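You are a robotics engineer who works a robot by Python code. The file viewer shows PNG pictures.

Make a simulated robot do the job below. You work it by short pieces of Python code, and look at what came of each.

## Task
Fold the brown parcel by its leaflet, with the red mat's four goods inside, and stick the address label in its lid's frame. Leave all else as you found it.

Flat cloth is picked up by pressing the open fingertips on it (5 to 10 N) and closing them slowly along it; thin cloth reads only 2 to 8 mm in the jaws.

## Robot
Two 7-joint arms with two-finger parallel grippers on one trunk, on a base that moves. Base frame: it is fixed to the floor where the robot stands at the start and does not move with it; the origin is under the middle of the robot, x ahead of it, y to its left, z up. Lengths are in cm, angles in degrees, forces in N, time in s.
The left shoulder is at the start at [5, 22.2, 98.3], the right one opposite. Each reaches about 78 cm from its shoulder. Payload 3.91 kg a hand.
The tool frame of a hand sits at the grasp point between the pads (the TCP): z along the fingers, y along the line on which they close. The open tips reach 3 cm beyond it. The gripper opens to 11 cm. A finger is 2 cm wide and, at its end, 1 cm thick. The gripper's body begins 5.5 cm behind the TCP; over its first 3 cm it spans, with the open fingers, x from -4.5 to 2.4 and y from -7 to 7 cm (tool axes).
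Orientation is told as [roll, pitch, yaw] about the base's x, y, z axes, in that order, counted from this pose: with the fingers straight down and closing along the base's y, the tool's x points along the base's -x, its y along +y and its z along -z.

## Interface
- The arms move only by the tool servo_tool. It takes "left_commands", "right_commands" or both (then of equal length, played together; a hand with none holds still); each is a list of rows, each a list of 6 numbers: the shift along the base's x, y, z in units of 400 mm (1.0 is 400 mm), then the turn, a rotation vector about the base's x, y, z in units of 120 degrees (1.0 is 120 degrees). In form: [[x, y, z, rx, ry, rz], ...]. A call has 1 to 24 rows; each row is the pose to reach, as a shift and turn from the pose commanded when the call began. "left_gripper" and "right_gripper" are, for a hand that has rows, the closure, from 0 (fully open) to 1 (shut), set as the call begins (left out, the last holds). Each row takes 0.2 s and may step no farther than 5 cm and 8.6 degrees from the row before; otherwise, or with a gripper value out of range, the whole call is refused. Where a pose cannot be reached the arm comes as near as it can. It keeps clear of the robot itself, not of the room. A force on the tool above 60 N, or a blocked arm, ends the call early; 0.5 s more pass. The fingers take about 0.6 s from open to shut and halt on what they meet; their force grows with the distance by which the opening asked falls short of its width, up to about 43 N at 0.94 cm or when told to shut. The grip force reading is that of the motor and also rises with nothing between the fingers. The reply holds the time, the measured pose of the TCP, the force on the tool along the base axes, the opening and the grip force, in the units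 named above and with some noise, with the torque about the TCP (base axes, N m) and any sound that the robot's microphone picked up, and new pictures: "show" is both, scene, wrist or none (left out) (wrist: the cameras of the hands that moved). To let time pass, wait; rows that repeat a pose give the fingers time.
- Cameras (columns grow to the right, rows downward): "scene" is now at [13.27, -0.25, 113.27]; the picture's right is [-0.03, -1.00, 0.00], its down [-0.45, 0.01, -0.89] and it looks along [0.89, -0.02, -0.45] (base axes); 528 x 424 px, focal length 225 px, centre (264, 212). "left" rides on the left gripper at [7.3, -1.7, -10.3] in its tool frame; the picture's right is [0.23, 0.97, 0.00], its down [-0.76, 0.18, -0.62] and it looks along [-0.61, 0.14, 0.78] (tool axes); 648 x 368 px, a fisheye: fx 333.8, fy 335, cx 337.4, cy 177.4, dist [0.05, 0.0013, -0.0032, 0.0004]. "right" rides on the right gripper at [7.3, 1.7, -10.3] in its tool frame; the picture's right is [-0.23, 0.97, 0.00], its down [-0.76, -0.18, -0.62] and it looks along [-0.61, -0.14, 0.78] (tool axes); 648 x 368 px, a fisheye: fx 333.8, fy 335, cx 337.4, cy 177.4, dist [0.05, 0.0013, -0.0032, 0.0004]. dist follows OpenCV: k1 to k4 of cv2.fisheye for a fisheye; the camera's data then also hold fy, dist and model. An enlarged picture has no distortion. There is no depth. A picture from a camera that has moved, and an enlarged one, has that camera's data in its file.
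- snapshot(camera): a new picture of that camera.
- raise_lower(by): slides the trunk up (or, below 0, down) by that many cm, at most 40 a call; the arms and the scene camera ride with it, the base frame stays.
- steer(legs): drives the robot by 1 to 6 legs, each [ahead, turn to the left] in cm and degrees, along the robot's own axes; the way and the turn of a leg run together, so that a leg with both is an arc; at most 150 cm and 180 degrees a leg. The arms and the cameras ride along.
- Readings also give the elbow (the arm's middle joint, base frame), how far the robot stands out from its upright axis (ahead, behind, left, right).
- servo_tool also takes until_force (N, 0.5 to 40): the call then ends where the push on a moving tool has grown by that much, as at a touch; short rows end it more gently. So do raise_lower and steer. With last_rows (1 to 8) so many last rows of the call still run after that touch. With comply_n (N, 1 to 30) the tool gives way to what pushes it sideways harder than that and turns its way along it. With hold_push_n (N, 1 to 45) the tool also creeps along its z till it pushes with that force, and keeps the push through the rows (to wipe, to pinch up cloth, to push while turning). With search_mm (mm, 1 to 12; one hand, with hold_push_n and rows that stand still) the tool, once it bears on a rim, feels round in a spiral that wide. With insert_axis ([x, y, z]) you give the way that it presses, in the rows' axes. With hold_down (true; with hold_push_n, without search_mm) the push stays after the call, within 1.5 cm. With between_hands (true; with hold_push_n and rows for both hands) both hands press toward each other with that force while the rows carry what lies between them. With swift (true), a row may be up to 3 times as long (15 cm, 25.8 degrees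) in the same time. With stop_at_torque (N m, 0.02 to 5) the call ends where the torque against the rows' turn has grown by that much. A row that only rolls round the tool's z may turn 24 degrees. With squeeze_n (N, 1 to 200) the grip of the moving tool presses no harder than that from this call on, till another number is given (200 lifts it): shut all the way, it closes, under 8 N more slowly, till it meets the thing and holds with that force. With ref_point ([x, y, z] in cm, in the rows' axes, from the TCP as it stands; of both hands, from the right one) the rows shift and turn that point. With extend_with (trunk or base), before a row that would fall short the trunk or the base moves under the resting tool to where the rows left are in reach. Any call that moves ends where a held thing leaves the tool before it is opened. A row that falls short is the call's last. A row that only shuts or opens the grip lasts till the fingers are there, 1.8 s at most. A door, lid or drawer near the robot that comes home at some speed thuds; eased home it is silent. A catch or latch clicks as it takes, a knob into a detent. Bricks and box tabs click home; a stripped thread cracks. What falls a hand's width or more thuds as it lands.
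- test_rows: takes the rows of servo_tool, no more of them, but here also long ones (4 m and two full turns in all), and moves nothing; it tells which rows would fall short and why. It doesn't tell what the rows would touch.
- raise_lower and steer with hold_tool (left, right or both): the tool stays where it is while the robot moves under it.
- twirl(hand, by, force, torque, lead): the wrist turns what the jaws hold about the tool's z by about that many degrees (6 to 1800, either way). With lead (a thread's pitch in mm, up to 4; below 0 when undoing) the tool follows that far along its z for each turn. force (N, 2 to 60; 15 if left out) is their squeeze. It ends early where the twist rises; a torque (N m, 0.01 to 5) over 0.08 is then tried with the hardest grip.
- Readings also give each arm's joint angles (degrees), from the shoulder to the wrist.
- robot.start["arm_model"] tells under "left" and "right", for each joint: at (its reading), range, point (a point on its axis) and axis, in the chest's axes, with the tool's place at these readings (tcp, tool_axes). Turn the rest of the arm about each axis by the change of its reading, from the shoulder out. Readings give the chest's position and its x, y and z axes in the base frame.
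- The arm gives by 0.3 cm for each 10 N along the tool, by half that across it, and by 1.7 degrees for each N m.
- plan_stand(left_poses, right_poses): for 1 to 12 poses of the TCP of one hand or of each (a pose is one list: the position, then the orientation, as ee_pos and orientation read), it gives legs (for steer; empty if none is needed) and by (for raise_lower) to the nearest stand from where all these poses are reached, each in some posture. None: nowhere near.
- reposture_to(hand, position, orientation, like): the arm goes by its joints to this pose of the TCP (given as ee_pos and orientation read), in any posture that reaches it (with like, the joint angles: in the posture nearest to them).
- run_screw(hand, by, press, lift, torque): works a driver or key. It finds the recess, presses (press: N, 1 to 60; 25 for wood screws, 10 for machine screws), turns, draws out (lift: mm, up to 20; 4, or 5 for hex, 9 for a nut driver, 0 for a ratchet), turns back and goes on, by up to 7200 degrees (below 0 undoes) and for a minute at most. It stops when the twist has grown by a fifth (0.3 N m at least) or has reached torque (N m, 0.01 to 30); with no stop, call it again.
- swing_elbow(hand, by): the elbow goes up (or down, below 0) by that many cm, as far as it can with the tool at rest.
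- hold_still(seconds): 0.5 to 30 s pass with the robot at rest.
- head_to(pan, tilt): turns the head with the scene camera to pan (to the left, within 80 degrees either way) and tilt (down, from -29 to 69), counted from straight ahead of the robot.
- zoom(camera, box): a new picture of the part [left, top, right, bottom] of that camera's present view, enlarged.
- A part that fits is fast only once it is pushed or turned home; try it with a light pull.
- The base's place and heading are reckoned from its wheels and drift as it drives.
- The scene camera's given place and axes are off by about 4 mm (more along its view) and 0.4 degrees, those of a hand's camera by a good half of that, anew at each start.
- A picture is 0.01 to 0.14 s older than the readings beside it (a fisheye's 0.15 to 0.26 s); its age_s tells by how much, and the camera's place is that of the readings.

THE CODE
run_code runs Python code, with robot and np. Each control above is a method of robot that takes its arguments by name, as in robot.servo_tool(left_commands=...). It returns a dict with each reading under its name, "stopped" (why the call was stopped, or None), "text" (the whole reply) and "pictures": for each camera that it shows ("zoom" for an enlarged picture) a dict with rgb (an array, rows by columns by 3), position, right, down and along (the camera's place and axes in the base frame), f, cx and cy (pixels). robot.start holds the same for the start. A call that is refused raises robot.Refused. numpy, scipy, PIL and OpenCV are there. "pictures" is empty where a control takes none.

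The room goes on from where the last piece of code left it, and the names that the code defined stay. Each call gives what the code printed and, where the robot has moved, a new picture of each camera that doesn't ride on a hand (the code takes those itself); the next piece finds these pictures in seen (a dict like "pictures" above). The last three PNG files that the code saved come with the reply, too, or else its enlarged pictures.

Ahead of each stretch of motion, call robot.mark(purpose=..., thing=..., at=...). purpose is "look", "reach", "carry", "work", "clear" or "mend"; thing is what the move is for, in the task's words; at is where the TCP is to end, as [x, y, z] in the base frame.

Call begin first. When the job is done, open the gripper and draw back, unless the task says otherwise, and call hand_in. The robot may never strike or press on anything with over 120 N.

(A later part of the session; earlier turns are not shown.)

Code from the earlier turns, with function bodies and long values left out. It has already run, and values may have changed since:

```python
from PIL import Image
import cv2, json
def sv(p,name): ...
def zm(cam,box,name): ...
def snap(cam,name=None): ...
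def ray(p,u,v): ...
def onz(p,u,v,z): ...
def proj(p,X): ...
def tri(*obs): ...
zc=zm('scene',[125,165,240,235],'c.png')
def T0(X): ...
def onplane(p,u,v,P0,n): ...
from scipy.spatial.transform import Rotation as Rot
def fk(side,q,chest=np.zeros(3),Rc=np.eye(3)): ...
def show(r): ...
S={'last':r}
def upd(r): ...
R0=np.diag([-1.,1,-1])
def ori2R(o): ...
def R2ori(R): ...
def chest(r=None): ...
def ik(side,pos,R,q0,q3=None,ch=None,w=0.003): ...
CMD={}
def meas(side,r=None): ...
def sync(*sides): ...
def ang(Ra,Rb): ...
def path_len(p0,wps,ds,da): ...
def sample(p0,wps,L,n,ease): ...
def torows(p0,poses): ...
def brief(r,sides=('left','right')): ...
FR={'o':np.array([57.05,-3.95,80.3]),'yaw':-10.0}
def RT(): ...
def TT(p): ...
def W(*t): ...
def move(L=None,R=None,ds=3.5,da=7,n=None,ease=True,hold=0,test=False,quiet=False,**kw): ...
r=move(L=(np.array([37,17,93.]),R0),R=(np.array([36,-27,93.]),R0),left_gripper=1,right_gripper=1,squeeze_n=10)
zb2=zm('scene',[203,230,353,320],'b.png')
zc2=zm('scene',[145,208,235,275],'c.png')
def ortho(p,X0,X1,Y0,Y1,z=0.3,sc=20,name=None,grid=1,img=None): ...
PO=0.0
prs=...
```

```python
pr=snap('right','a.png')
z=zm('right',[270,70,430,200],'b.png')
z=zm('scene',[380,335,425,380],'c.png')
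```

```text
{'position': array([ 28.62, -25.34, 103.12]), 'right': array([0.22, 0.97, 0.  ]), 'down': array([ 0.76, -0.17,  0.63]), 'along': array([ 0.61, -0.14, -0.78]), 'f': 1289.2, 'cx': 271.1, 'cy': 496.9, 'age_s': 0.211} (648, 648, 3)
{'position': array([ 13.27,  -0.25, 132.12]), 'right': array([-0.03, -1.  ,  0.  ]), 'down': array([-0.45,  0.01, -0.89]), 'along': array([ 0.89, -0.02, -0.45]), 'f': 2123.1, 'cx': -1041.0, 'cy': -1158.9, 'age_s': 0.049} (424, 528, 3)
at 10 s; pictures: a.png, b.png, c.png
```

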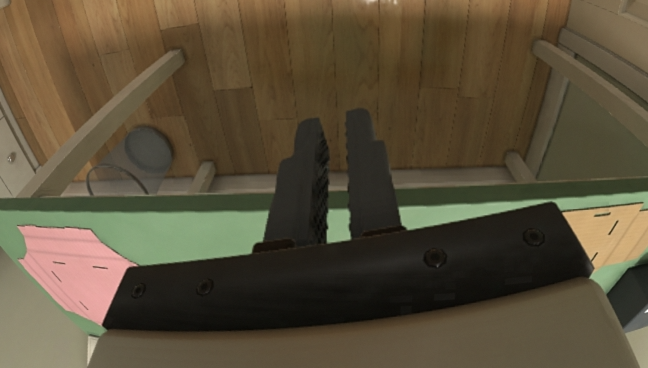

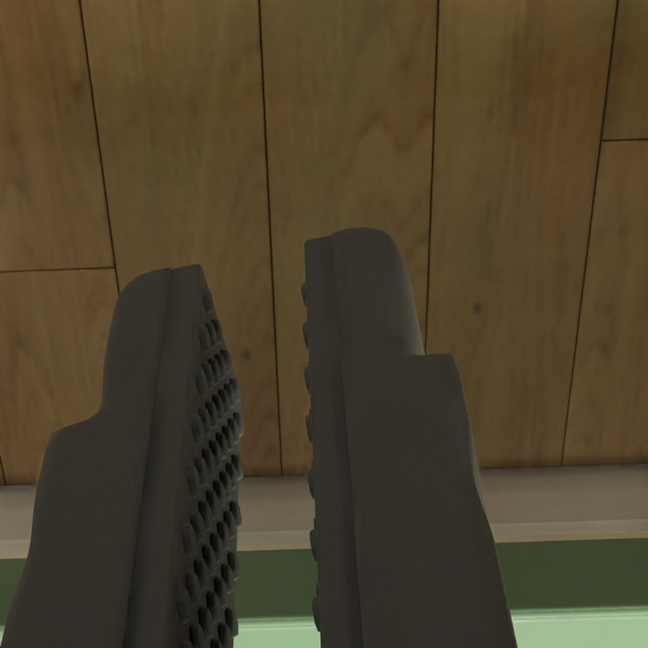

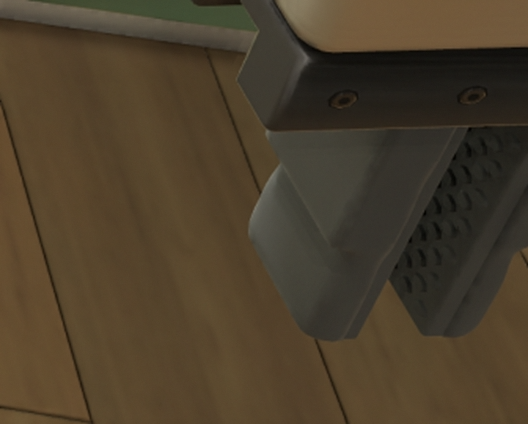

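```python
robot.mark(purpose='look',thing='brown parcel blank',at=[37,17,93])
r=upd(robot.head_to(pan=0,tilt=62)); brief(r)
print({k:v for k,v in r['pictures']['scene'].items() if k!='rgb'})
```

```text
t 11.6 stopped: None
  left T [-23.6   17.06  12.6 ] ori [0.0, -0.1, 0.1] F [0.1 0.1 0.9] M [0.01, -0.01, 0.0] w 0.01 g 9.9 elb [-38.  40.  40.] q [ 101.   47. -114.  120.  -91.   72. -108.]
  right T [-16.73 -26.55  12.86] ori [0.1, -0.1, 0.2] F [-0.6  0.6 -0.5] M [0.02, 0.04, 0.01] w 0.0 g 8.2 elb [-31. -51.  34.] q [  78.   68.  -87.  122.  -98.   85. -126.]
{'position': array([ 10.48,  -0.01, 127.11]), 'right': array([-0., -1.,  0.]), 'down': array([-0.88,  0.  , -0.47]), 'along': array([ 0.47, -0.  , -0.88]), 'f': 225.3, 'cx': 264.0, 'cy': 212.0, 'age_s': 0.032}
at 12 s; pictures: scene
```

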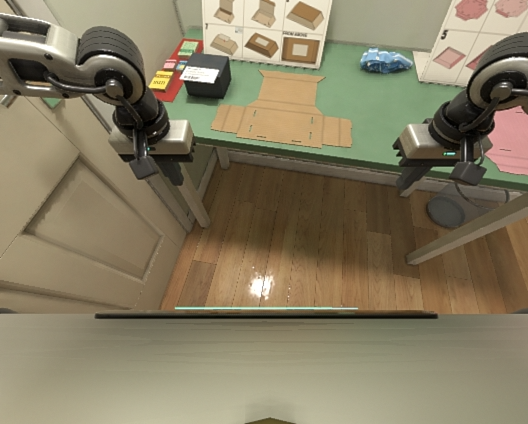

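```python
robot.mark(purpose='reach',thing='brown parcel blank',at=W(10,13.5,12.6).tolist())
r=upd(robot.steer(legs=[[29,-10]])); sync(); brief(r); print(r['robot x, y, heading'],r['stands out'],r['chest position'])
ps=r['pictures']['scene']
```

```text
t 13.7 stopped: None
  left T [ 8.22 13.58 12.52] ori [0.0, 0.0, -9.8] F [ 0.   0.3 -0.2] M [0.01, 0.01, -0.04] w 0.01 g 9.5 elb [-2. 39. 40.] q [ 101.   47. -114.  120.  -91.   72. -108.]
  right T [  7.43 -30.62  12.69] ori [0.0, -0.2, -9.8] F [-0.2  0.8  0.6] M [0.02, -0.02, -0.01] w 0.0 g 7.9 elb [-11. -53.  34.] q [  78.   69.  -87.  122.  -98.   85. -126.]
[28.59, -2.6, -9.8] [41.3, 29.3, 49.3, 55.5] [28.39, -2.5, 117.17]
at 14 s; pictures: scene
```

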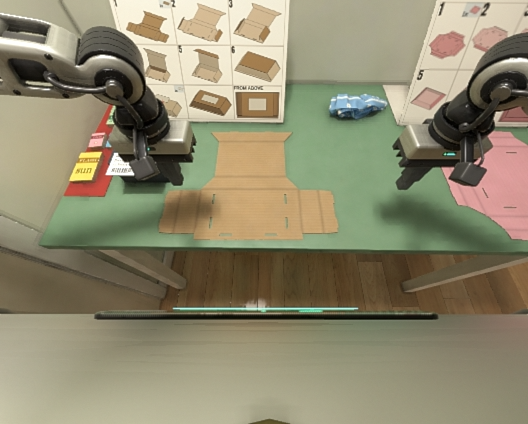

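```python
def zq(cam,box,name=None):
    p=robot.zoom(camera=cam,box=[int(round(b)) for b in box])['pictures']['zoom']
    if name: sv(p,name)
    return p
zA=zq('scene',[155,120,345,250])
ortho(zA,-4,36,-23,23,0.3,22,'a.png')
pl=snap('left','b.png'); pr=snap('right','c.png')
```

```text
at 14 s; pictures: a.png, b.png, c.png
```

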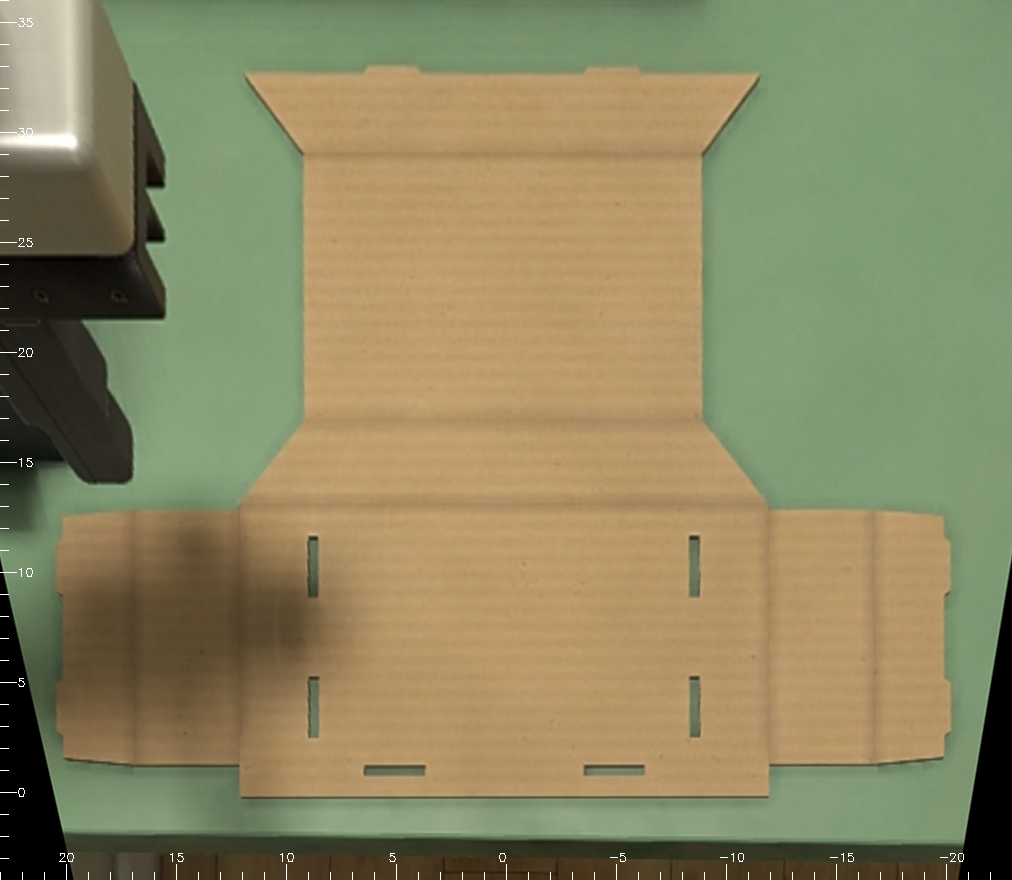

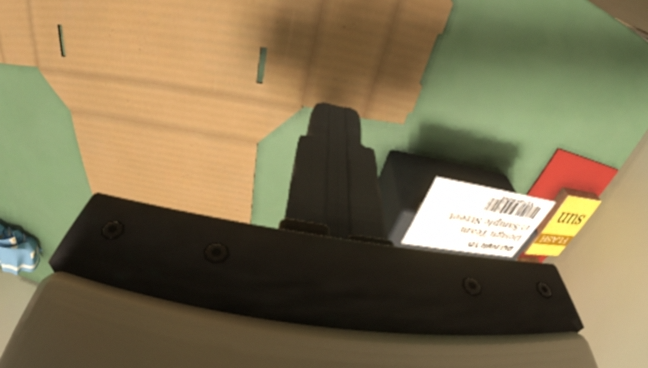

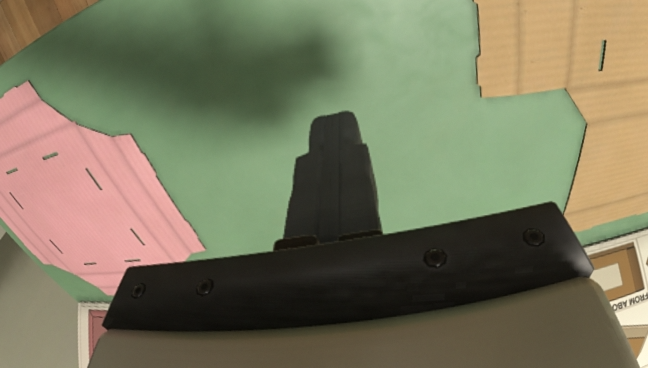

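```python
zl=zq('left',[30,0,460,200]); zr=zq('right',[440,0,647,160])
i1=ortho(zl,2,20,-12,22,0.25,28); i2=ortho(zr,2,20,-23,-5,0.25,40)
Image.fromarray(i1).save('a.png');Image.fromarray(i2).save('b.png')
```

```text
at 14 s; pictures: a.png, b.png
```

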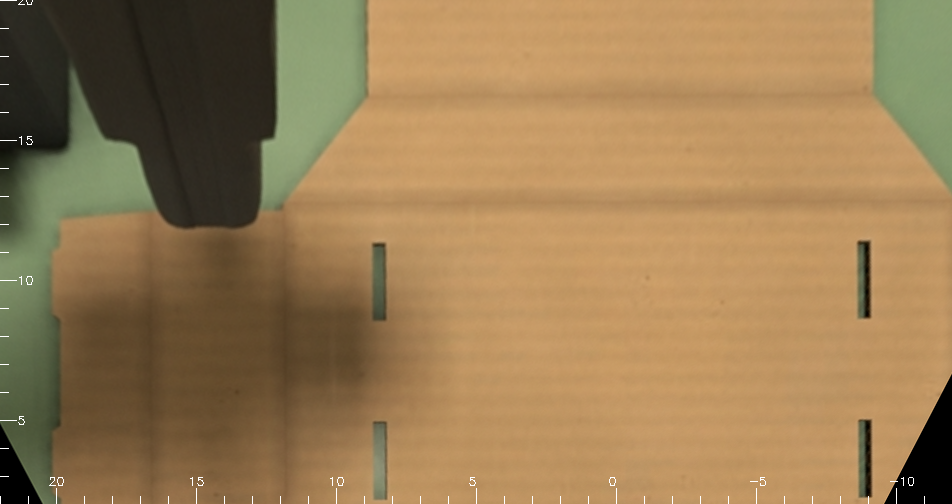

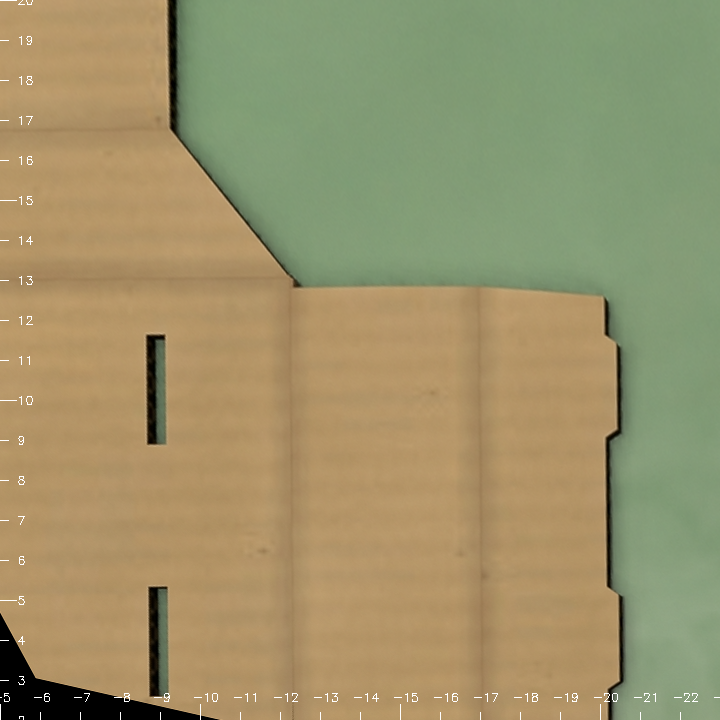

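```python
FR['o']=W(-0.3,-0.2,0)
SOFF=np.array([-0.1,-0.3,0])
def fixs(p):
    p=dict(p); p['position']=np.array(p['position'])+RT()@SOFF; return p
def sz(box,name=None): return fixs(zq('scene',box,name))
def Rx(a): return Rot.from_euler('x',a,degrees=True).as_matrix()
def Ry(a): return Rot.from_euler('y',a,degrees=True).as_matrix()
def Rz(a): return Rot.from_euler('z',a,degrees=True).as_matrix()
def P(pt,Rt,ref=(0,0,3)):
    "pose that puts tool point ref at table point pt; Rt in table axes"
    Rw=RT()@Rt; return (W(pt)-Rw@np.array(ref,float),Rw)
def where(side,ref=(0,0,3),r=None):
    p,Rm=meas(side,r); return TT(p+Rm@np.array(ref,float))
def cwhere(side,ref=(0,0,3)):
    p,Rm=CMD[side]; return TT(p+Rm@np.array(ref,float))
def holdR(s,t=52):  # s=-1: points to -Y (left hand), camera up
    return Rx(s*t)@Rz(-s*90)@R0
def liftR(s,th):    # s=-1: right flap
    return Rx(-s*th)@R0
def clo(w): return float(np.clip(1-w/11.0,0,1))
print(holdR(-1),liftR(-1,7))
w=3.5
Lp=P((4.0,-14.2,1.6),holdR(-1)); Rp=P((7.4,-20.6,1.0),liftR(-1,7),(0,-w/2,2.95))
move(L=Lp,R=Rp,test=True)
for s,pp in (('left',Lp),('right',Rp)):
    q=S['last'][s+'_joint angles']; o=ik(s,pp[0],pp[1],q); print(o[:3],TT(o[3]))
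```

```text
[[-0.   -1.    0.  ]
 [-0.62  0.   -0.79]
 [ 0.79 -0.   -0.62]] [[-1.    0.    0.  ]
 [ 0.    0.99  0.12]
 [ 0.    0.12 -0.99]]
every row is in reach
(array([  47.44,   27.56,  -85.5 ,  106.56, -115.16,   35.32,  -19.46]), np.float64(0.0030158239180891923), np.float64(0.009351866073292739)) [-3.01 30.93 18.53]
(array([  66.29,   50.64,  -90.86,  117.56, -109.83,   73.71, -111.5 ]), np.float64(0.000670985130787014), np.float64(0.0009853654904743545)) [ -4.41 -47.27  28.64]
at 14 s; pictures: scene
```

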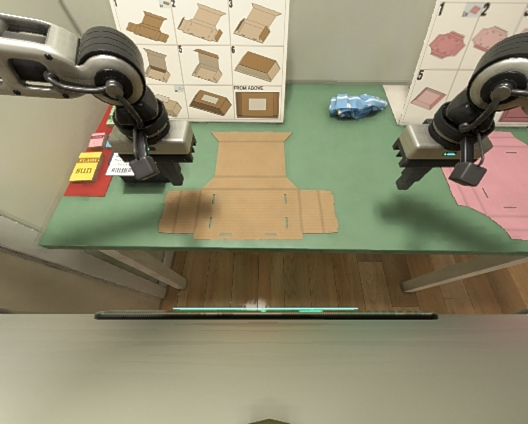

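```python
def views(*cams):
    out={}
    for c,n in zip(cams,'abc'): out[c]=snap(c,n+'.png')
    return out
robot.mark(purpose='reach',thing='right side flap of the brown parcel',at=Rp[0].tolist())
r=move(L=Lp,R=Rp,right_gripper=clo(w),left_gripper=1,squeeze_n=200)
print(where('left'),where('right',(0,-w/2,2.95)))
v=views('left','right')
```

```text
t 17.8 stopped: None
  left T [  4.29 -11.71   3.67] ori [-0.2, 51.6, 80.0] F [ 0.3  0.1 -0.6] M [0.0, -0.03, 0.01] w 0.01 g 10.1 elb [ 1. 30. 24.] q [  64.   26. -104.  107. -116.   22.   -6.]
  right T [  7.4  -19.06   4.15] ori [7.1, 0.2, -9.8] F [ 0.6 -0.5  0.6] M [0.01, 0.01, 0.01] w 3.52 g 0.0 elb [ -4. -47.  29.] q [  67.   50.  -92.  117. -109.   73. -112.]
  >> left joints allow a turn about the tool's z of: [230.0, -220.0]
  >> right joints allow a turn about the tool's z of: [310.0, -60.0]
[  4.3  -14.06   1.81] [  7.4  -20.43   1.01]
at 18 s; pictures: scene, a.png, b.png
```

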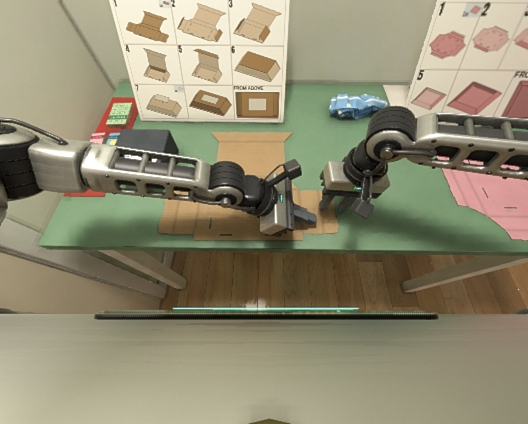

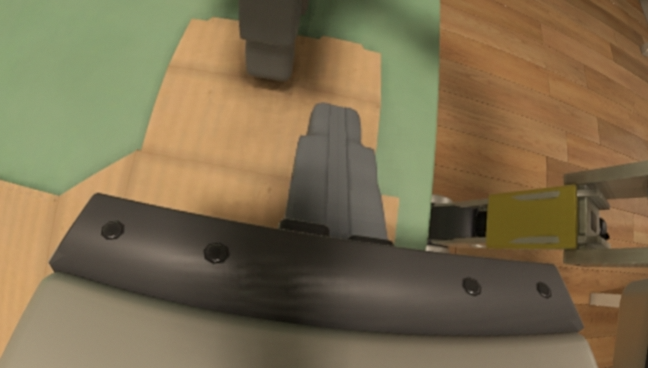

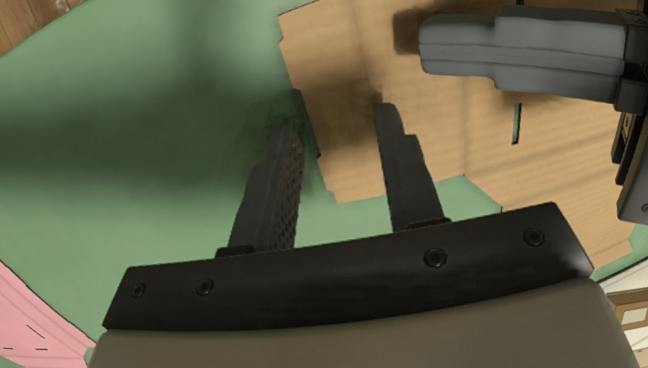

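```python
def shift(side,d):
    p,Rm=CMD[side]; return (p+RT()@np.array(d,float),Rm)
def mv1(side,wps,**kw):
    return move(**{'L' if side=='left' else 'R':wps},**kw)
def force(side,r=None):
    r=r or S['last']; return RT().T@np.array(r[side+'_wrist_force'])
robot.mark(purpose='work',thing='hold the right sloping panel down',at=P((4,-14.2,0.5),holdR(-1))[0].tolist())
r=move(L=shift('left',(0,0,-1.5)),n=8,ease=False,until_force=6)
print(where('left'))
robot.mark(purpose='reach',thing='edge of the right side flap',at=P((7.4,-20.6,0),liftR(-1,7),(0,-w/2,2.95))[0].tolist())
r=move(R=shift('right',(0,0,-1.3)),n=9,ease=False,until_force=2.5)
print(where('right',(0,-w/2,2.95)),where('left'),force('left'))
```

```text
t 19.9 stopped: stopped in row 8 (left hand): the force on the tool changed by as much as was asked; the commanded pose now lies on the row's line, as far along as the tool got
  left T [  4.13 -11.91   2.71] ori [-0.2, 52.1, 79.7] F [ 0.5 -0.3  1.3] M [-0.04, -0.01, 0.0] w 0.01 g 9.7 elb [ 1. 30. 24.] q [  63.   26. -104.  105. -116.   21.   -8.]
  >> left joints allow a turn about the tool's z of: [220.0, -220.0]
  >> stopped in row 8 (left hand): the force on the tool changed by as much as was asked; the commanded pose now lies on the row's line, as far along as the tool got
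[  4.13 -14.28   0.87]
t 22.7 stopped: stopped in row 9 (right hand): the force on the tool changed by as much as was asked; the commanded pose now lies on the row's line, as far along as the tool got
  right T [  7.57 -19.04   2.99] ori [6.9, 0.2, -9.7] F [ 0.8 -0.6  0.5] M [-0.03, 0.0, 0.0] w 3.52 g 0.3 elb [ -4. -47.  28.] q [  66.   50.  -92.  116. -110.   72. -112.]
  >> right joints allow a turn about the tool's z of: [310.0, -60.0]
  >> stopped in row 9 (right hand): the force on the tool changed by as much as was asked; the commanded pose now lies on the row's line, as far along as the tool got
[  7.57 -20.42  -0.15] [  4.11 -14.16   0.76] [0.18 0.13 0.5 ]
at 23 s; pictures: scene
```

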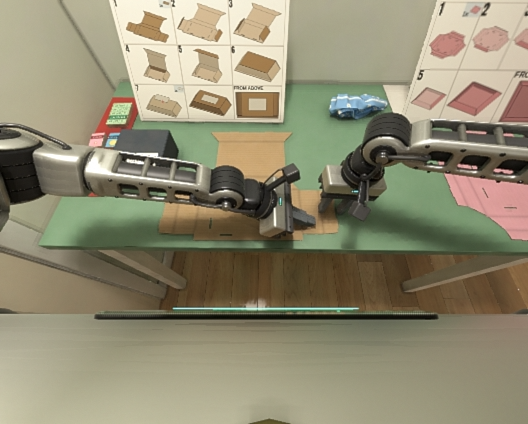

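```python
rr=robot.snapshot(camera='right'); print(rr.keys()); print(rr['text'])
z=zq('right',[230,40,450,220],'a.png')
z2=sz([305,185,365,240],'b.png')
CMD['left']=P((4.0,-14.2,0.82),holdR(-1)); CMD['right']=P((7.4,-20.6,-0.15),liftR(-1,7),(0,-w/2,2.95))
for pt in [(7.4,-19.92,0.05),(7.4,-16.8,0.05)]: print(proj(z,W(pt)))
```

```text
dict_keys(['stopped', 'text', 'taken', 'pictures'])
taken
[[239.78 344.46]]
[[423.89 296.24]]
at 23 s; pictures: a.png, b.png
```

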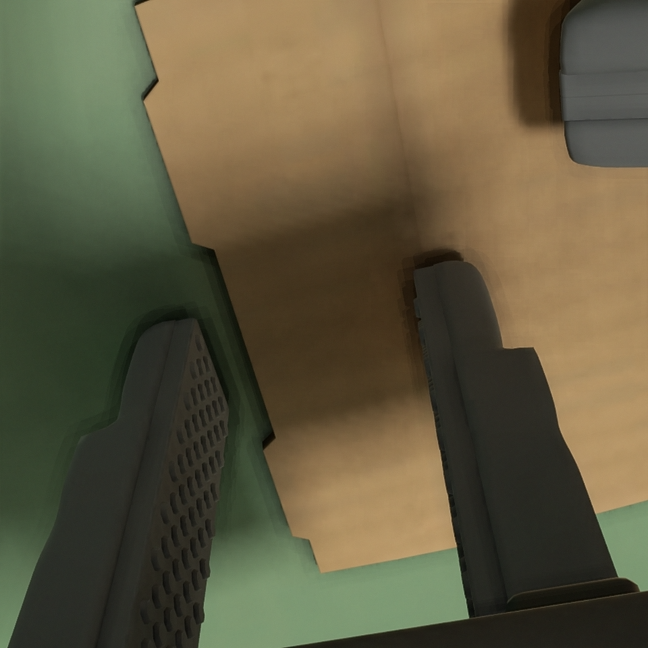

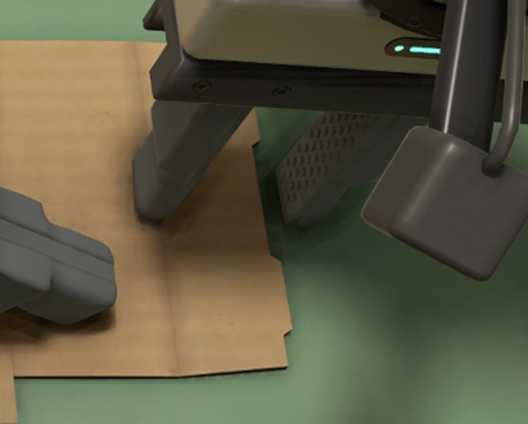

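```python
_move=move
def move(L=None,R=None,**kw):
    before={k:CMD[k] for k in CMD}
    r=_move(L=L,R=R,**kw)
    if r and r['stopped'] and 'changed by as much' in r['stopped']:
        for k,wp in (('left',L),('right',R)):
            if wp is None: continue
            wp=[wp] if isinstance(wp,tuple) else wp
            Ls=path_len(before[k],wp,1,3); c=[before[k]]+sample(before[k],wp,Ls,400,False)
            pm,Rm=meas(k)
            i=int(np.argmin([np.linalg.norm(p-pm)**2+(ang(Rm,R_)*0.1)**2 for p,R_ in c])); CMD[k]=c[i]
    return r
robot.mark(purpose='work',thing='hold the right sloping panel down',at=P((4,-14.2,0.45),holdR(-1))[0].tolist())
r=move(L=shift('left',(0,0,-0.38)),n=2,hold=1)
robot.mark(purpose='work',thing='lift the edge of the right side flap',at=P((7.4,-19.9,-0.15),liftR(-1,7),(0,-w/2,2.95))[0].tolist())
r=move(R=shift('right',(0,1.0,0.0)),n=10,ease=False,until_force=3)
print(where('right',(0,-w/2,2.95)),cwhere('right',(0,-w/2,2.95)),where('left'),force('left'))
z=zq('right',[230,40,450,220],'a.png')
```

```text
t 23.3 stopped: None
  left T [  4.14 -11.83   2.54] ori [-0.4, 52.5, 79.6] F [-0.6  0.3  6.9] M [-0.11, 0.02, 0.01] w 0.01 g 10.0 elb [ 1. 30. 24.] q [  62.   26. -104.  105. -116.   21.   -8.]
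  >> left joints allow a turn about the tool's z of: [220.0, -220.0]
t 25.4 stopped: stopped in row 8 (right hand): the force on the tool changed by as much as was asked; the commanded pose now lies on the row's line, as far along as the tool got
  right T [  7.38 -18.58   3.04] ori [7.0, 0.2, -9.7] F [-0.5 -0.4 -0.4] M [-0.01, -0.01, 0.02] w 3.52 g 0.7 elb [ -4. -46.  28.] q [  66.   49.  -92.  116. -111.   72. -111.]
  >> right joints allow a turn about the tool's z of: [310.0, -60.0]
  >> stopped in row 8 (right hand): the force on the tool changed by as much as was asked; the commanded pose now lies on the row's line, as far along as the tool got
[  7.37 -19.95  -0.1 ] [  7.4  -19.95  -0.15] [  4.14 -14.21   0.73] [-0.09 -0.63  0.6 ]
at 25 s; pictures: scene, a.png
```

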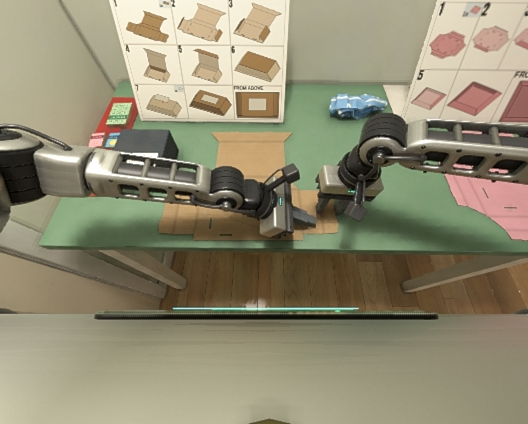

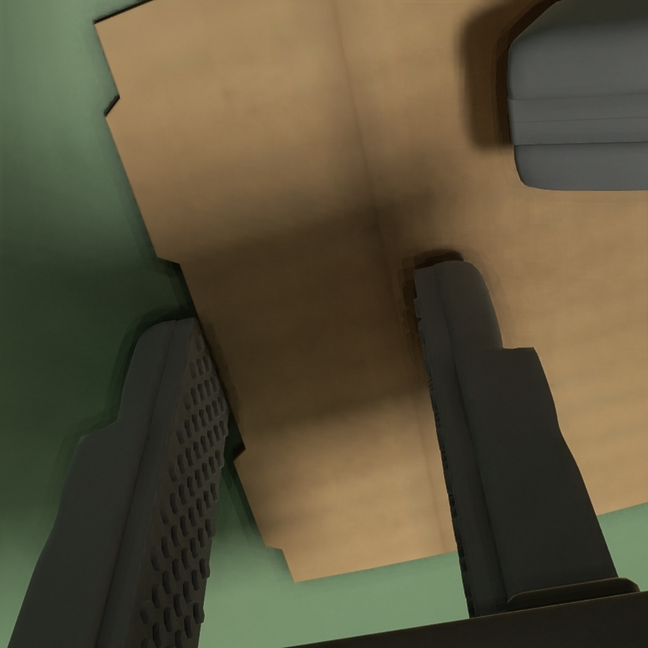

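```python
CMD['left']=P((4.0,-14.2,0.75),holdR(-1))
r=move(L=shift('left',(0,0,-0.55)),n=2,hold=0)
ZT=-0.22 # table top in the frame
def arcpose(s,X,c,zc,rad,b,th,w):
    return P((X,s*(c+rad*np.cos(np.radians(b))),zc+rad*np.sin(np.radians(b))),liftR(s,th),(0,s*w/2,2.95))
wps=[arcpose(-1,7.4,16.8,-0.15,rad,b,th,w) for rad,b,th in [(3.0,0,7),(2.98,4,7),(2.98,10,8),(2.98,20,10),(2.96,30,12),(2.9,40,14)]]
r=move(R=wps,n=9,ease=False)
print(force('left'))
v=views('right')
z2=sz([305,185,365,240],'b.png')
```

```text
t 26.1 stopped: None
  left T [  4.18 -11.98   2.54] ori [-0.8, 53.3, 79.3] F [ 0.9  0.2 10.2] M [-0.2, 0.03, 0.01] w 0.01 g 9.7 elb [ 1. 30. 23.] q [  62.   26. -104.  104. -116.   20.   -9.]
  >> left joints allow a turn about the tool's z of: [220.0, -220.0]
t 28.1 stopped: None
  right T [  7.58 -17.95   5.05] ori [13.9, 0.3, -9.7] F [ 0.2  0.6 -0.5] M [-0.04, 0.02, 0.0] w 3.52 g 0.0 elb [ -5. -48.  29.] q [  66.   52.  -89.  118. -106.   68. -115.]
  >> right joints allow a turn about the tool's z of: [290.0, -60.0]
[ 0.67 -0.9   9.6 ]
at 28 s; pictures: scene, a.png, b.png
```

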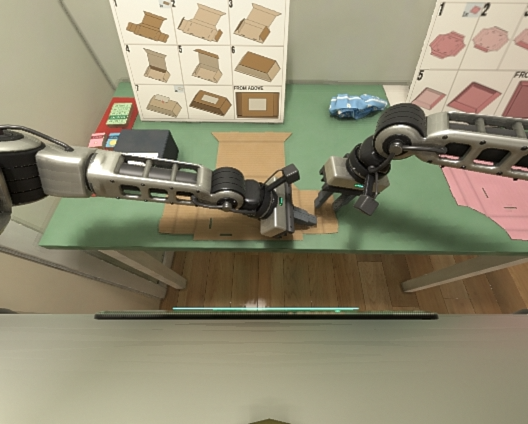

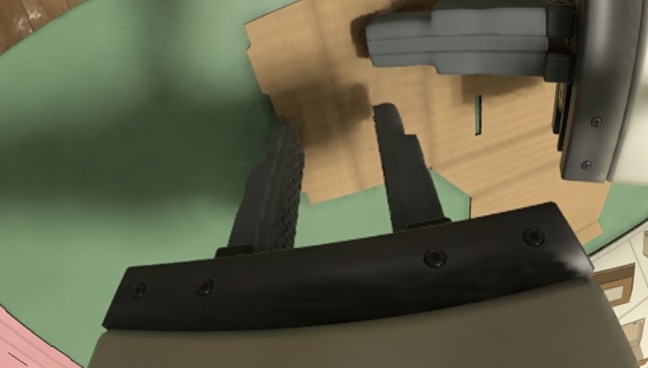

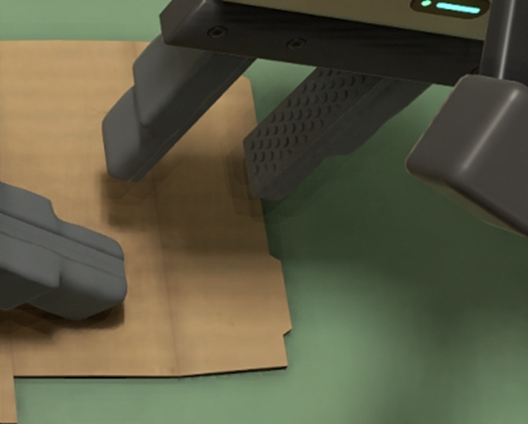

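```python
robot.mark(purpose='mend',thing='edge of the right side flap',at=P((7.4,-20.2,-0.2),liftR(-1,4),(0,-2.5,2.95))[0].tolist())
w=5.0
def pad(X,Y,z,th,s=-1): return P((X,Y,z),liftR(s,th),(0,s*w/2,2.95))
r=move(L=shift('left',(0,0,-0.35)),R=[pad(7.4,-20.4,0.9,5),pad(7.4,-20.3,0.2,4),pad(7.4,-20.25,-0.24,4)],n=6,hold=2,right_gripper=clo(w))
print(where('right',(0,-w/2,2.95)))
z=zq('right',[200,40,450,220],'a.png')
```

```text
t 29.8 stopped: None
  left T [  4.23 -12.08   2.56] ori [-1.1, 53.8, 79.0] F [ 0.4 -0.  14.5] M [-0.25, 0.03, -0.02] w 0.01 g 9.7 elb [ 1. 30. 23.] q [  62.   26. -104.  104. -116.   19.   -9.]
  right T [  7.6  -17.85   2.99] ori [3.9, 0.1, -9.8] F [ 0.4 -1.1  3.2] M [-0.16, 0.02, 0.01] w 4.99 g 1.1 elb [ -3. -46.  27.] q [  66.   46.  -93.  115. -112.   76. -108.]
  >> left joints allow a turn about the tool's z of: [220.0, -220.0]
  >> right joints allow a turn about the tool's z of: [310.0, -70.0]
[  7.61 -20.14  -0.12]
at 30 s; pictures: scene, a.png
```

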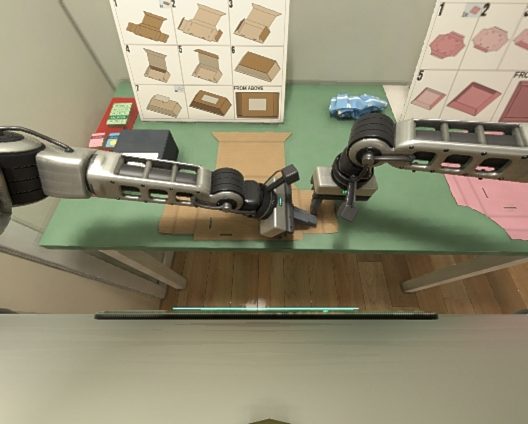

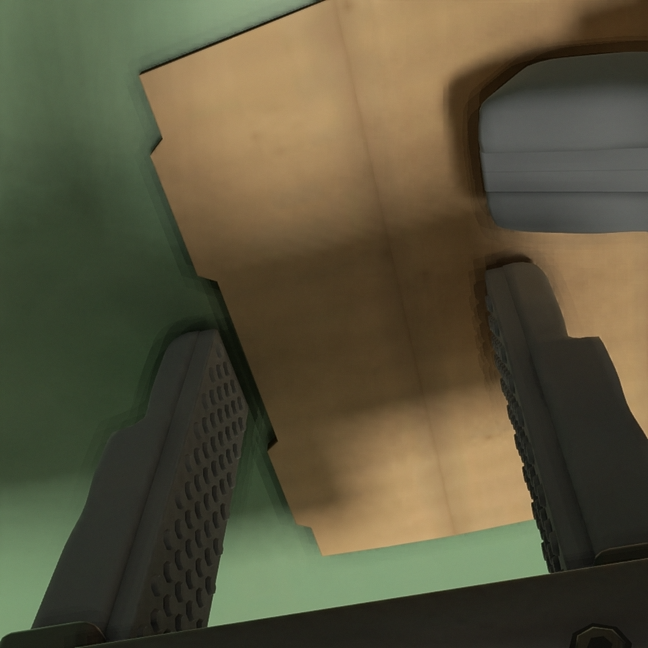

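```python
robot.mark(purpose='work',thing='lift the edge of the right side flap',at=pad(7.4,-19.6,0.2,4)[0].tolist())
r=move(R=pad(7.4,-19.6,-0.18,4),n=3,hold=3)
print(where('right',(0,-r['right_gripper_width']/2,2.95)),force('left'))
z=zq('right',[200,40,450,220],'a.png')
```

```text
t 31.1 stopped: None
  right T [  7.54 -17.45   2.85] ori [3.5, 0.1, -9.9] F [-1.4 -4.7  0.6] M [-0.19, 0.09, -0.01] w 5.06 g 2.5 elb [ -2. -45.  28.] q [  67.   45.  -93.  115. -112.   76. -108.]
  >> right joints allow a turn about the tool's z of: [310.0, -70.0]
[  7.54 -19.8   -0.25] [-0.36 -0.27 15.7 ]
at 31 s; pictures: scene, a.png
```

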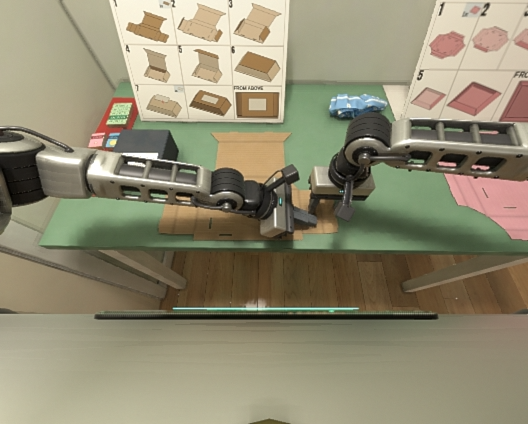

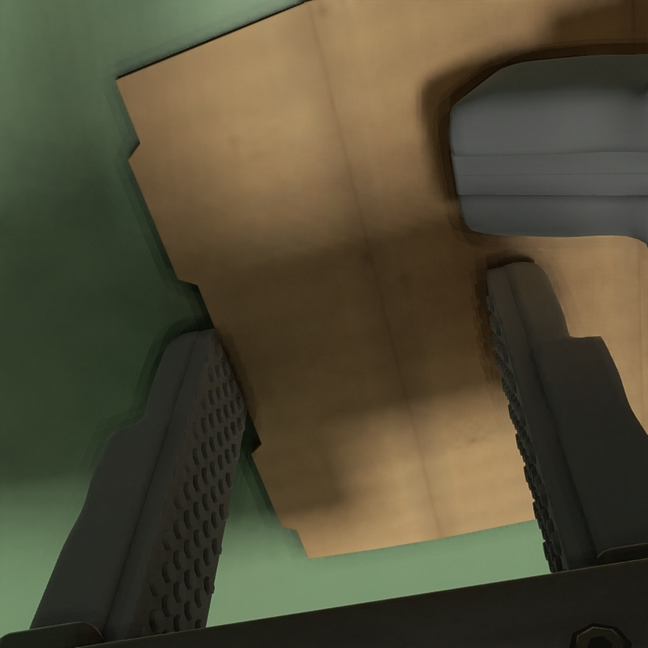

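```python
r=move(R=[pad(7.4,-19.4,-0.16,4),pad(7.4,-19.36,0.35,4)],n=5,ease=False,hold=2)
print(where('right',(0,-r['right_gripper_width']/2,2.95)),force('left'))
z=zq('right',[200,40,450,220],'a.png')
z2=sz([305,185,365,240],'b.png')
```

```text
t 32.6 stopped: None
  right T [  7.62 -16.92   3.5 ] ori [4.1, 0.1, -9.7] F [ 0.2 -0.7 -0.4] M [0.01, -0.03, -0.01] w 4.99 g 0.0 elb [ -2. -45.  28.] q [  67.   44.  -92.  115. -112.   77. -107.]
  >> right joints allow a turn about the tool's z of: [310.0, -70.0]
[  7.63 -19.2    0.38] [ 0.76  0.85 15.8 ]
at 33 s; pictures: scene, a.png, b.png
```

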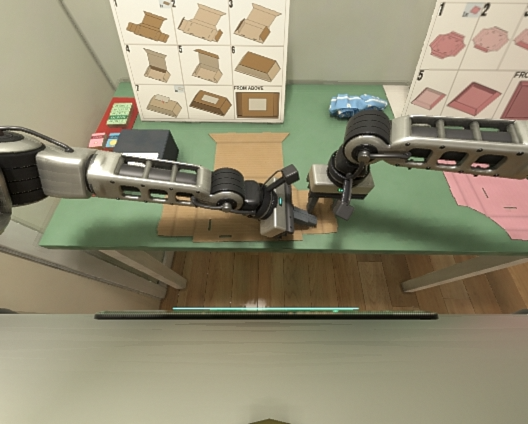

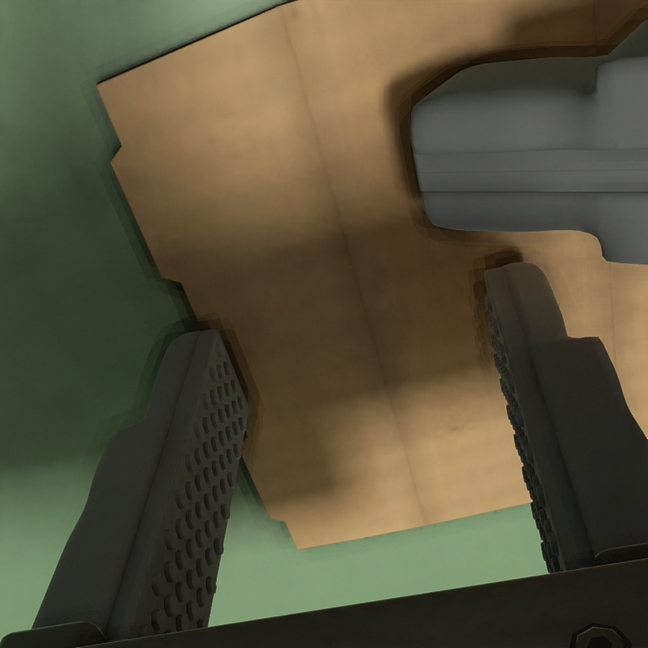

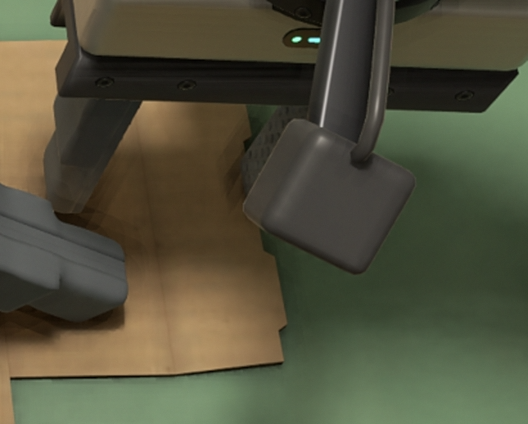

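```python
robot.mark(purpose='mend',thing='brown parcel blank, to draw its flaps over the table edge',at=P((7.4,-14.0,0.2),holdR(-1))[0].tolist())
HL=lambda X,Y,z,t=52: P((X,Y,z),holdR(-1,t))
CR=(0,0.9,2.9)
def cor(X,Y,z,th,s=-1): return P((X,Y,z),liftR(s,th),(0,-s*0.9,2.9))
print(cwhere('left'))
move(R=cor(-3.6,-19.3,-1.3,35),test=True)
r=move(L=[HL(4.0,-14.2,1.3),HL(5.7,-14.1,1.7),HL(7.4,-14.0,1.3),HL(7.4,-14.0,0.1)],R=[pad(7.2,-19.8,1.5,8),cor(-3.6,-22,2.0,35)],right_gripper=1,n=8,hold=1)
zA=sz([155,120,365,255]); ortho(zA,-4,36,-23,23,0.1,22,'a.png');
```

```text
[  4.   -14.2   -0.15]
every row is in reach
t 34.9 stopped: None
  left T [  7.76 -11.83   2.5 ] ori [-1.0, 53.6, 79.2] F [ 1.1  0.9 11.7] M [-0.19, 0.02, 0.01] w 0.01 g 10.1 elb [ 3. 29. 26.] q [  67.   24. -108.   98.  -95.   16.  -26.]
  right T [ -3.39 -24.24   4.  ] ori [34.7, -0.1, -9.9] F [-0.   0.2  0. ] M [-0.02, 0.04, 0.05] w 0.0 g 32.4 elb [-19. -55.  33.] q [  51.   84.  -92.  131.  -91.   38. -146.]
  >> left joints allow a turn about the tool's z of: [230.0, -230.0]
  >> right joints allow a turn about the tool's z of: [320.0, -20.0]
at 35 s; pictures: scene, a.png
```

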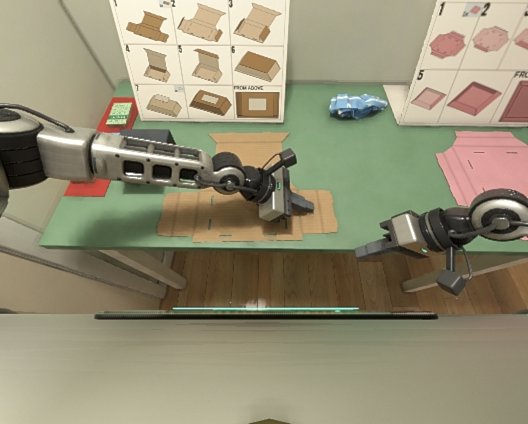

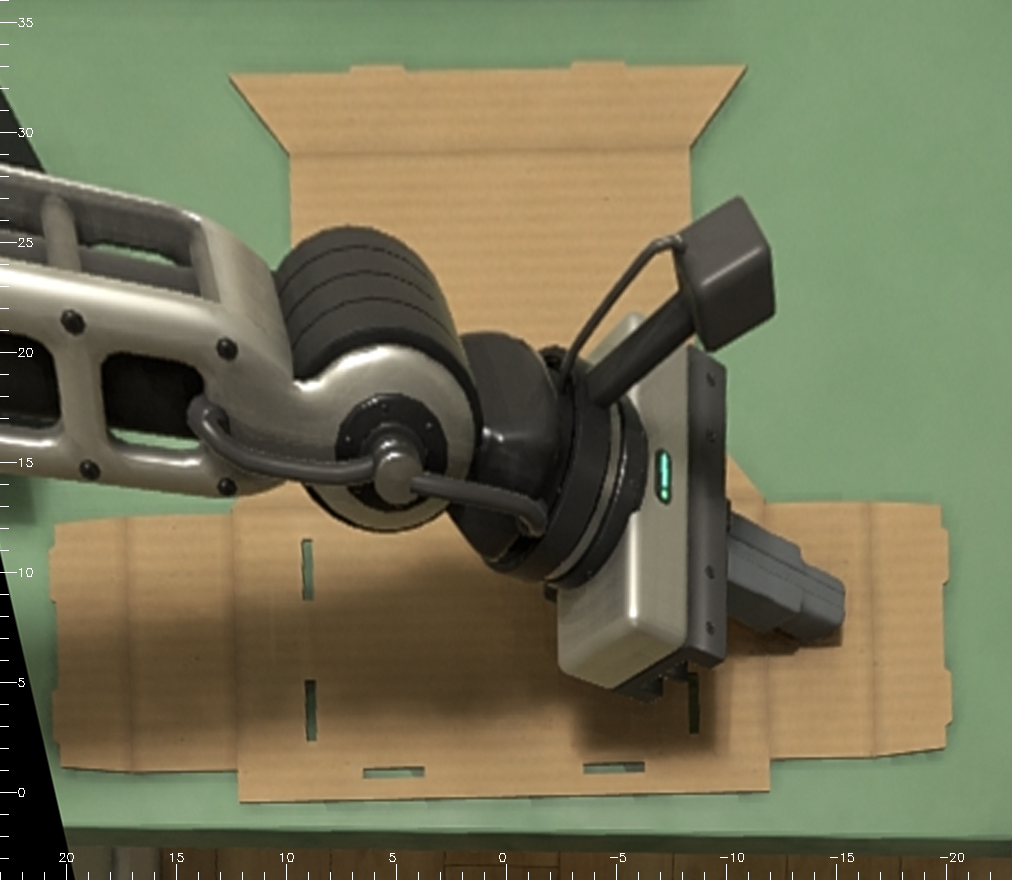

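```python
robot.mark(purpose='work',thing='draw the blank over the table edge',at=HL(1.4,-14.0,0.2)[0].tolist())
r=move(L=[HL(1.4,-14.0,0.2)],n=9,hold=0)
print(where('left'))
zA=sz([150,135,365,290]); ortho(zA,-10,30,-23,23,0.1,22,'a.png');
```

```text
t 37.0 stopped: None
  left T [  1.63 -11.85   2.52] ori [-0.8, 53.3, 79.3] F [-0.  -0.4  7.3] M [-0.17, 0.04, 0.05] w 0.01 g 9.8 elb [-1. 31. 22.] q [  57.   28. -101.  109. -125.   24.   -3.]
  >> left joints allow a turn about the tool's z of: [220.0, -220.0]
[  1.65 -14.26   0.73]
at 37 s; pictures: scene, a.png
```

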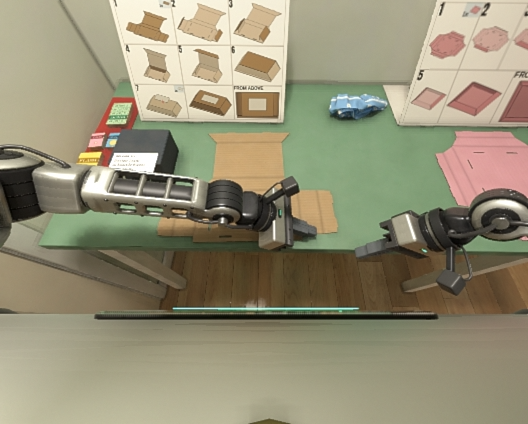

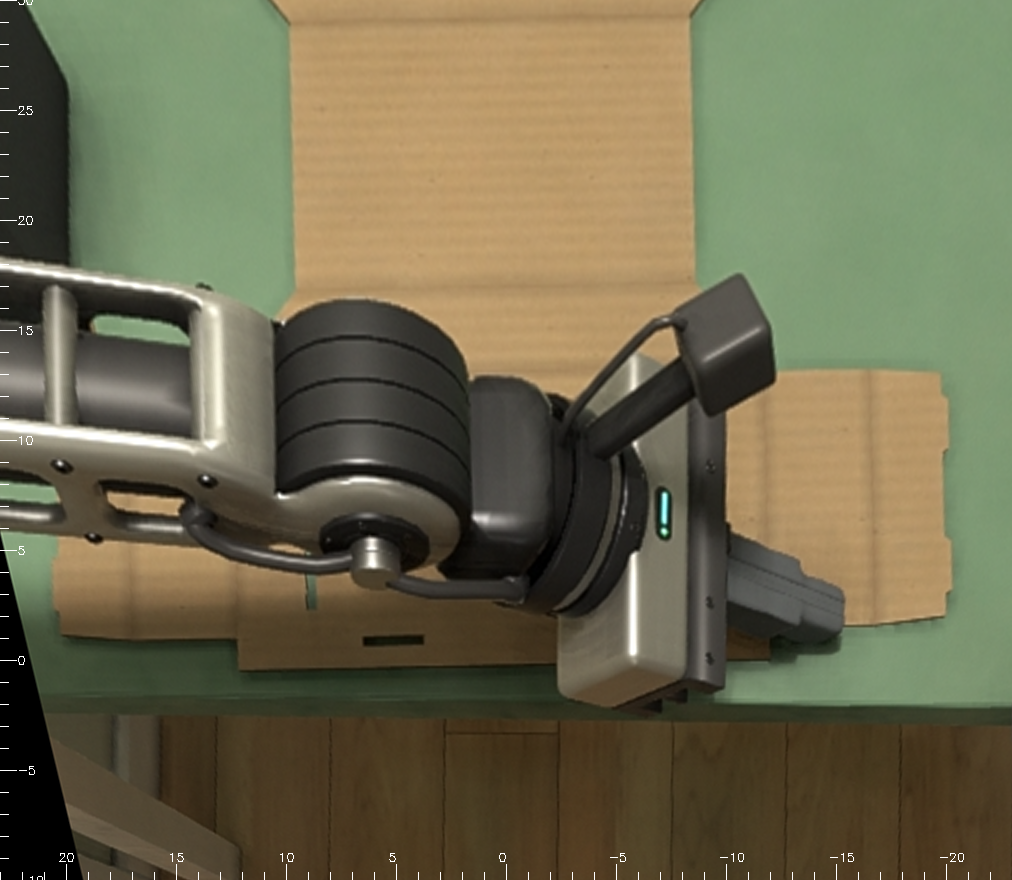

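```python
def simq(side,wps,q=None,start=None,n=25,verbose=True):
    q=np.array(q if q is not None else S['last'][side+'_joint angles'],float); start=start or CMD[side]
    wps=[wps] if isinstance(wps,tuple) else wps
    Ls=path_len(start,wps,1,3); mx=-99;err=0;zmin=99
    for p,Rm in sample(start,wps,Ls,n,False):
        q,e1,e2,el=ik(side,p,Rm,q,w=0.001); el=TT(el); err=max(err,e1); mx=max(mx,abs(el[1])); zmin=min(zmin,el[2])
    if verbose: print(side,'q',q.round(),'elbow',el.round(),'max|Y|',round(mx,1),'min z',round(zmin,1),'err',round(err,2))
    return q
V90=Rz(90)@R0
Lw=[HL(1.4,-14,2.0),P((9,4,5),holdR(-1,20)),P((14.8,14.2,2.5),V90),P((14.8,14.2,0.3),V90)]
Rw=[cor(6,-20,4,18),P((15,-15,2.5),R0),P((15,-15,0.3),R0)]
ql=simq('left',Lw); qr=simq('right',Rw)
print('check of the model on past moves')
simq('right',[pad(7.2,-19.8,1.5,8),cor(-3.6,-22,2.0,35)],q=[67,44,-92,115,-112,77,-107],start=pad(7.4,-19.36,0.35,4))
simq('left',Lp,q=[101,47,-114,120,-91,72,-108],start=P((8.5,13.8,9.5),R0))
print('left as lifter')
simq('left',[cor(-3.6,19.3,-1.3,35,1)],q=ql,start=Lw[-1]);simq('left',[cor(-3.6,19.3,-1.3,25,1)],q=ql,start=Lw[-1]);
```

```text
left q [  85.   40. -111.  100.  -99.   67.  -28.] elbow [ 1. 37. 34.] max|Y| 37.8 min z 22.0 err 0.0
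right q [  70.   33.  -92.   96. -108.   80. -114.] elbow [  2. -40.  28.] max|Y| 54.8 min z 28.1 err 0.0
check of the model on past moves
right q [  52.   84.  -94.  131.  -90.   37. -147.] elbow [-19. -55.  34.] max|Y| 54.9 min z 28.1 err 0.0
left q [  61.   27. -101.  107. -116.   24.   -8.] elbow [ 1. 31. 23.] max|Y| 39.0 min z 23.2 err 0.0
left as lifter
left q [  78.   84. -127.  123.  -78.   31. -164.] elbow [-19.  48.  35.] max|Y| 48.4 min z 33.9 err 0.0
left q [  83.   82. -130.  129. -102.   37. -138.] elbow [-18.  48.  35.] max|Y| 48.2 min z 33.9 err 0.0
at 37 s; pictures: none, as the robot has not moved
```

```python
robot.mark(purpose='reach',thing='far edges of the side flaps',at=P((14.8,14.2,-0.2),V90)[0].tolist())
r=move(L=Lw[:-1]+[P((14.8,14.2,0.6),V90)],R=Rw[:-1]+[P((15,-15,0.6),R0)])
r=move(L=P((14.5,14.2,-0.25),V90),R=P((14.8,-15,-0.25),R0),n=3,hold=2)
print(where('left'),where('right'))
v=views('left','right')
```

```text
t 39.7 stopped: None
  left T [14.98 14.01  3.6 ] ori [0.0, 0.7, 79.9] F [-0.7  0.3  0.5] M [-0.01, 0.02, 0.01] w 0.01 g 9.4 elb [ 1. 36. 35.] q [  87.   39. -113.   99.  -97.   65.  -28.]
  right T [ 15.13 -14.91   3.51] ori [0.1, 0.4, -9.9] F [ 0.2  0.1 -0.3] M [-0.01, 0.01, 0.02] w 0.0 g 33.3 elb [  2. -40.  29.] q [  72.   33.  -92.   96. -106.   80. -115.]
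  >> left joints allow a turn about the tool's z of: [140.0, -200.0]
  >> right joints allow a turn about the tool's z of: [310.0, -60.0]
t 40.8 stopped: None
  left T [14.59 14.1   2.67] ori [0.0, 0.8, 79.9] F [0.3 0.2 0. ] M [0.01, -0.01, 0.0] w 0.01 g 10.2 elb [ 1. 37. 34.] q [  86.   40. -114.  100.  -98.   64.  -28.]
  right T [ 14.95 -15.06   2.77] ori [0.2, 0.3, -9.9] F [0.  0.5 0.3] M [-0.01, 0.0, 0.02] w 0.0 g 32.8 elb [  2. -40.  28.] q [  71.   32.  -93.   96. -107.   78. -115.]
  >> left joints allow a turn about the tool's z of: [140.0, -200.0]
  >> right joints allow a turn about the tool's z of: [320.0, -60.0]
[14.59 14.06 -0.33] [ 14.94 -15.05  -0.23]
at 41 s; pictures: scene, a.png, b.png
```

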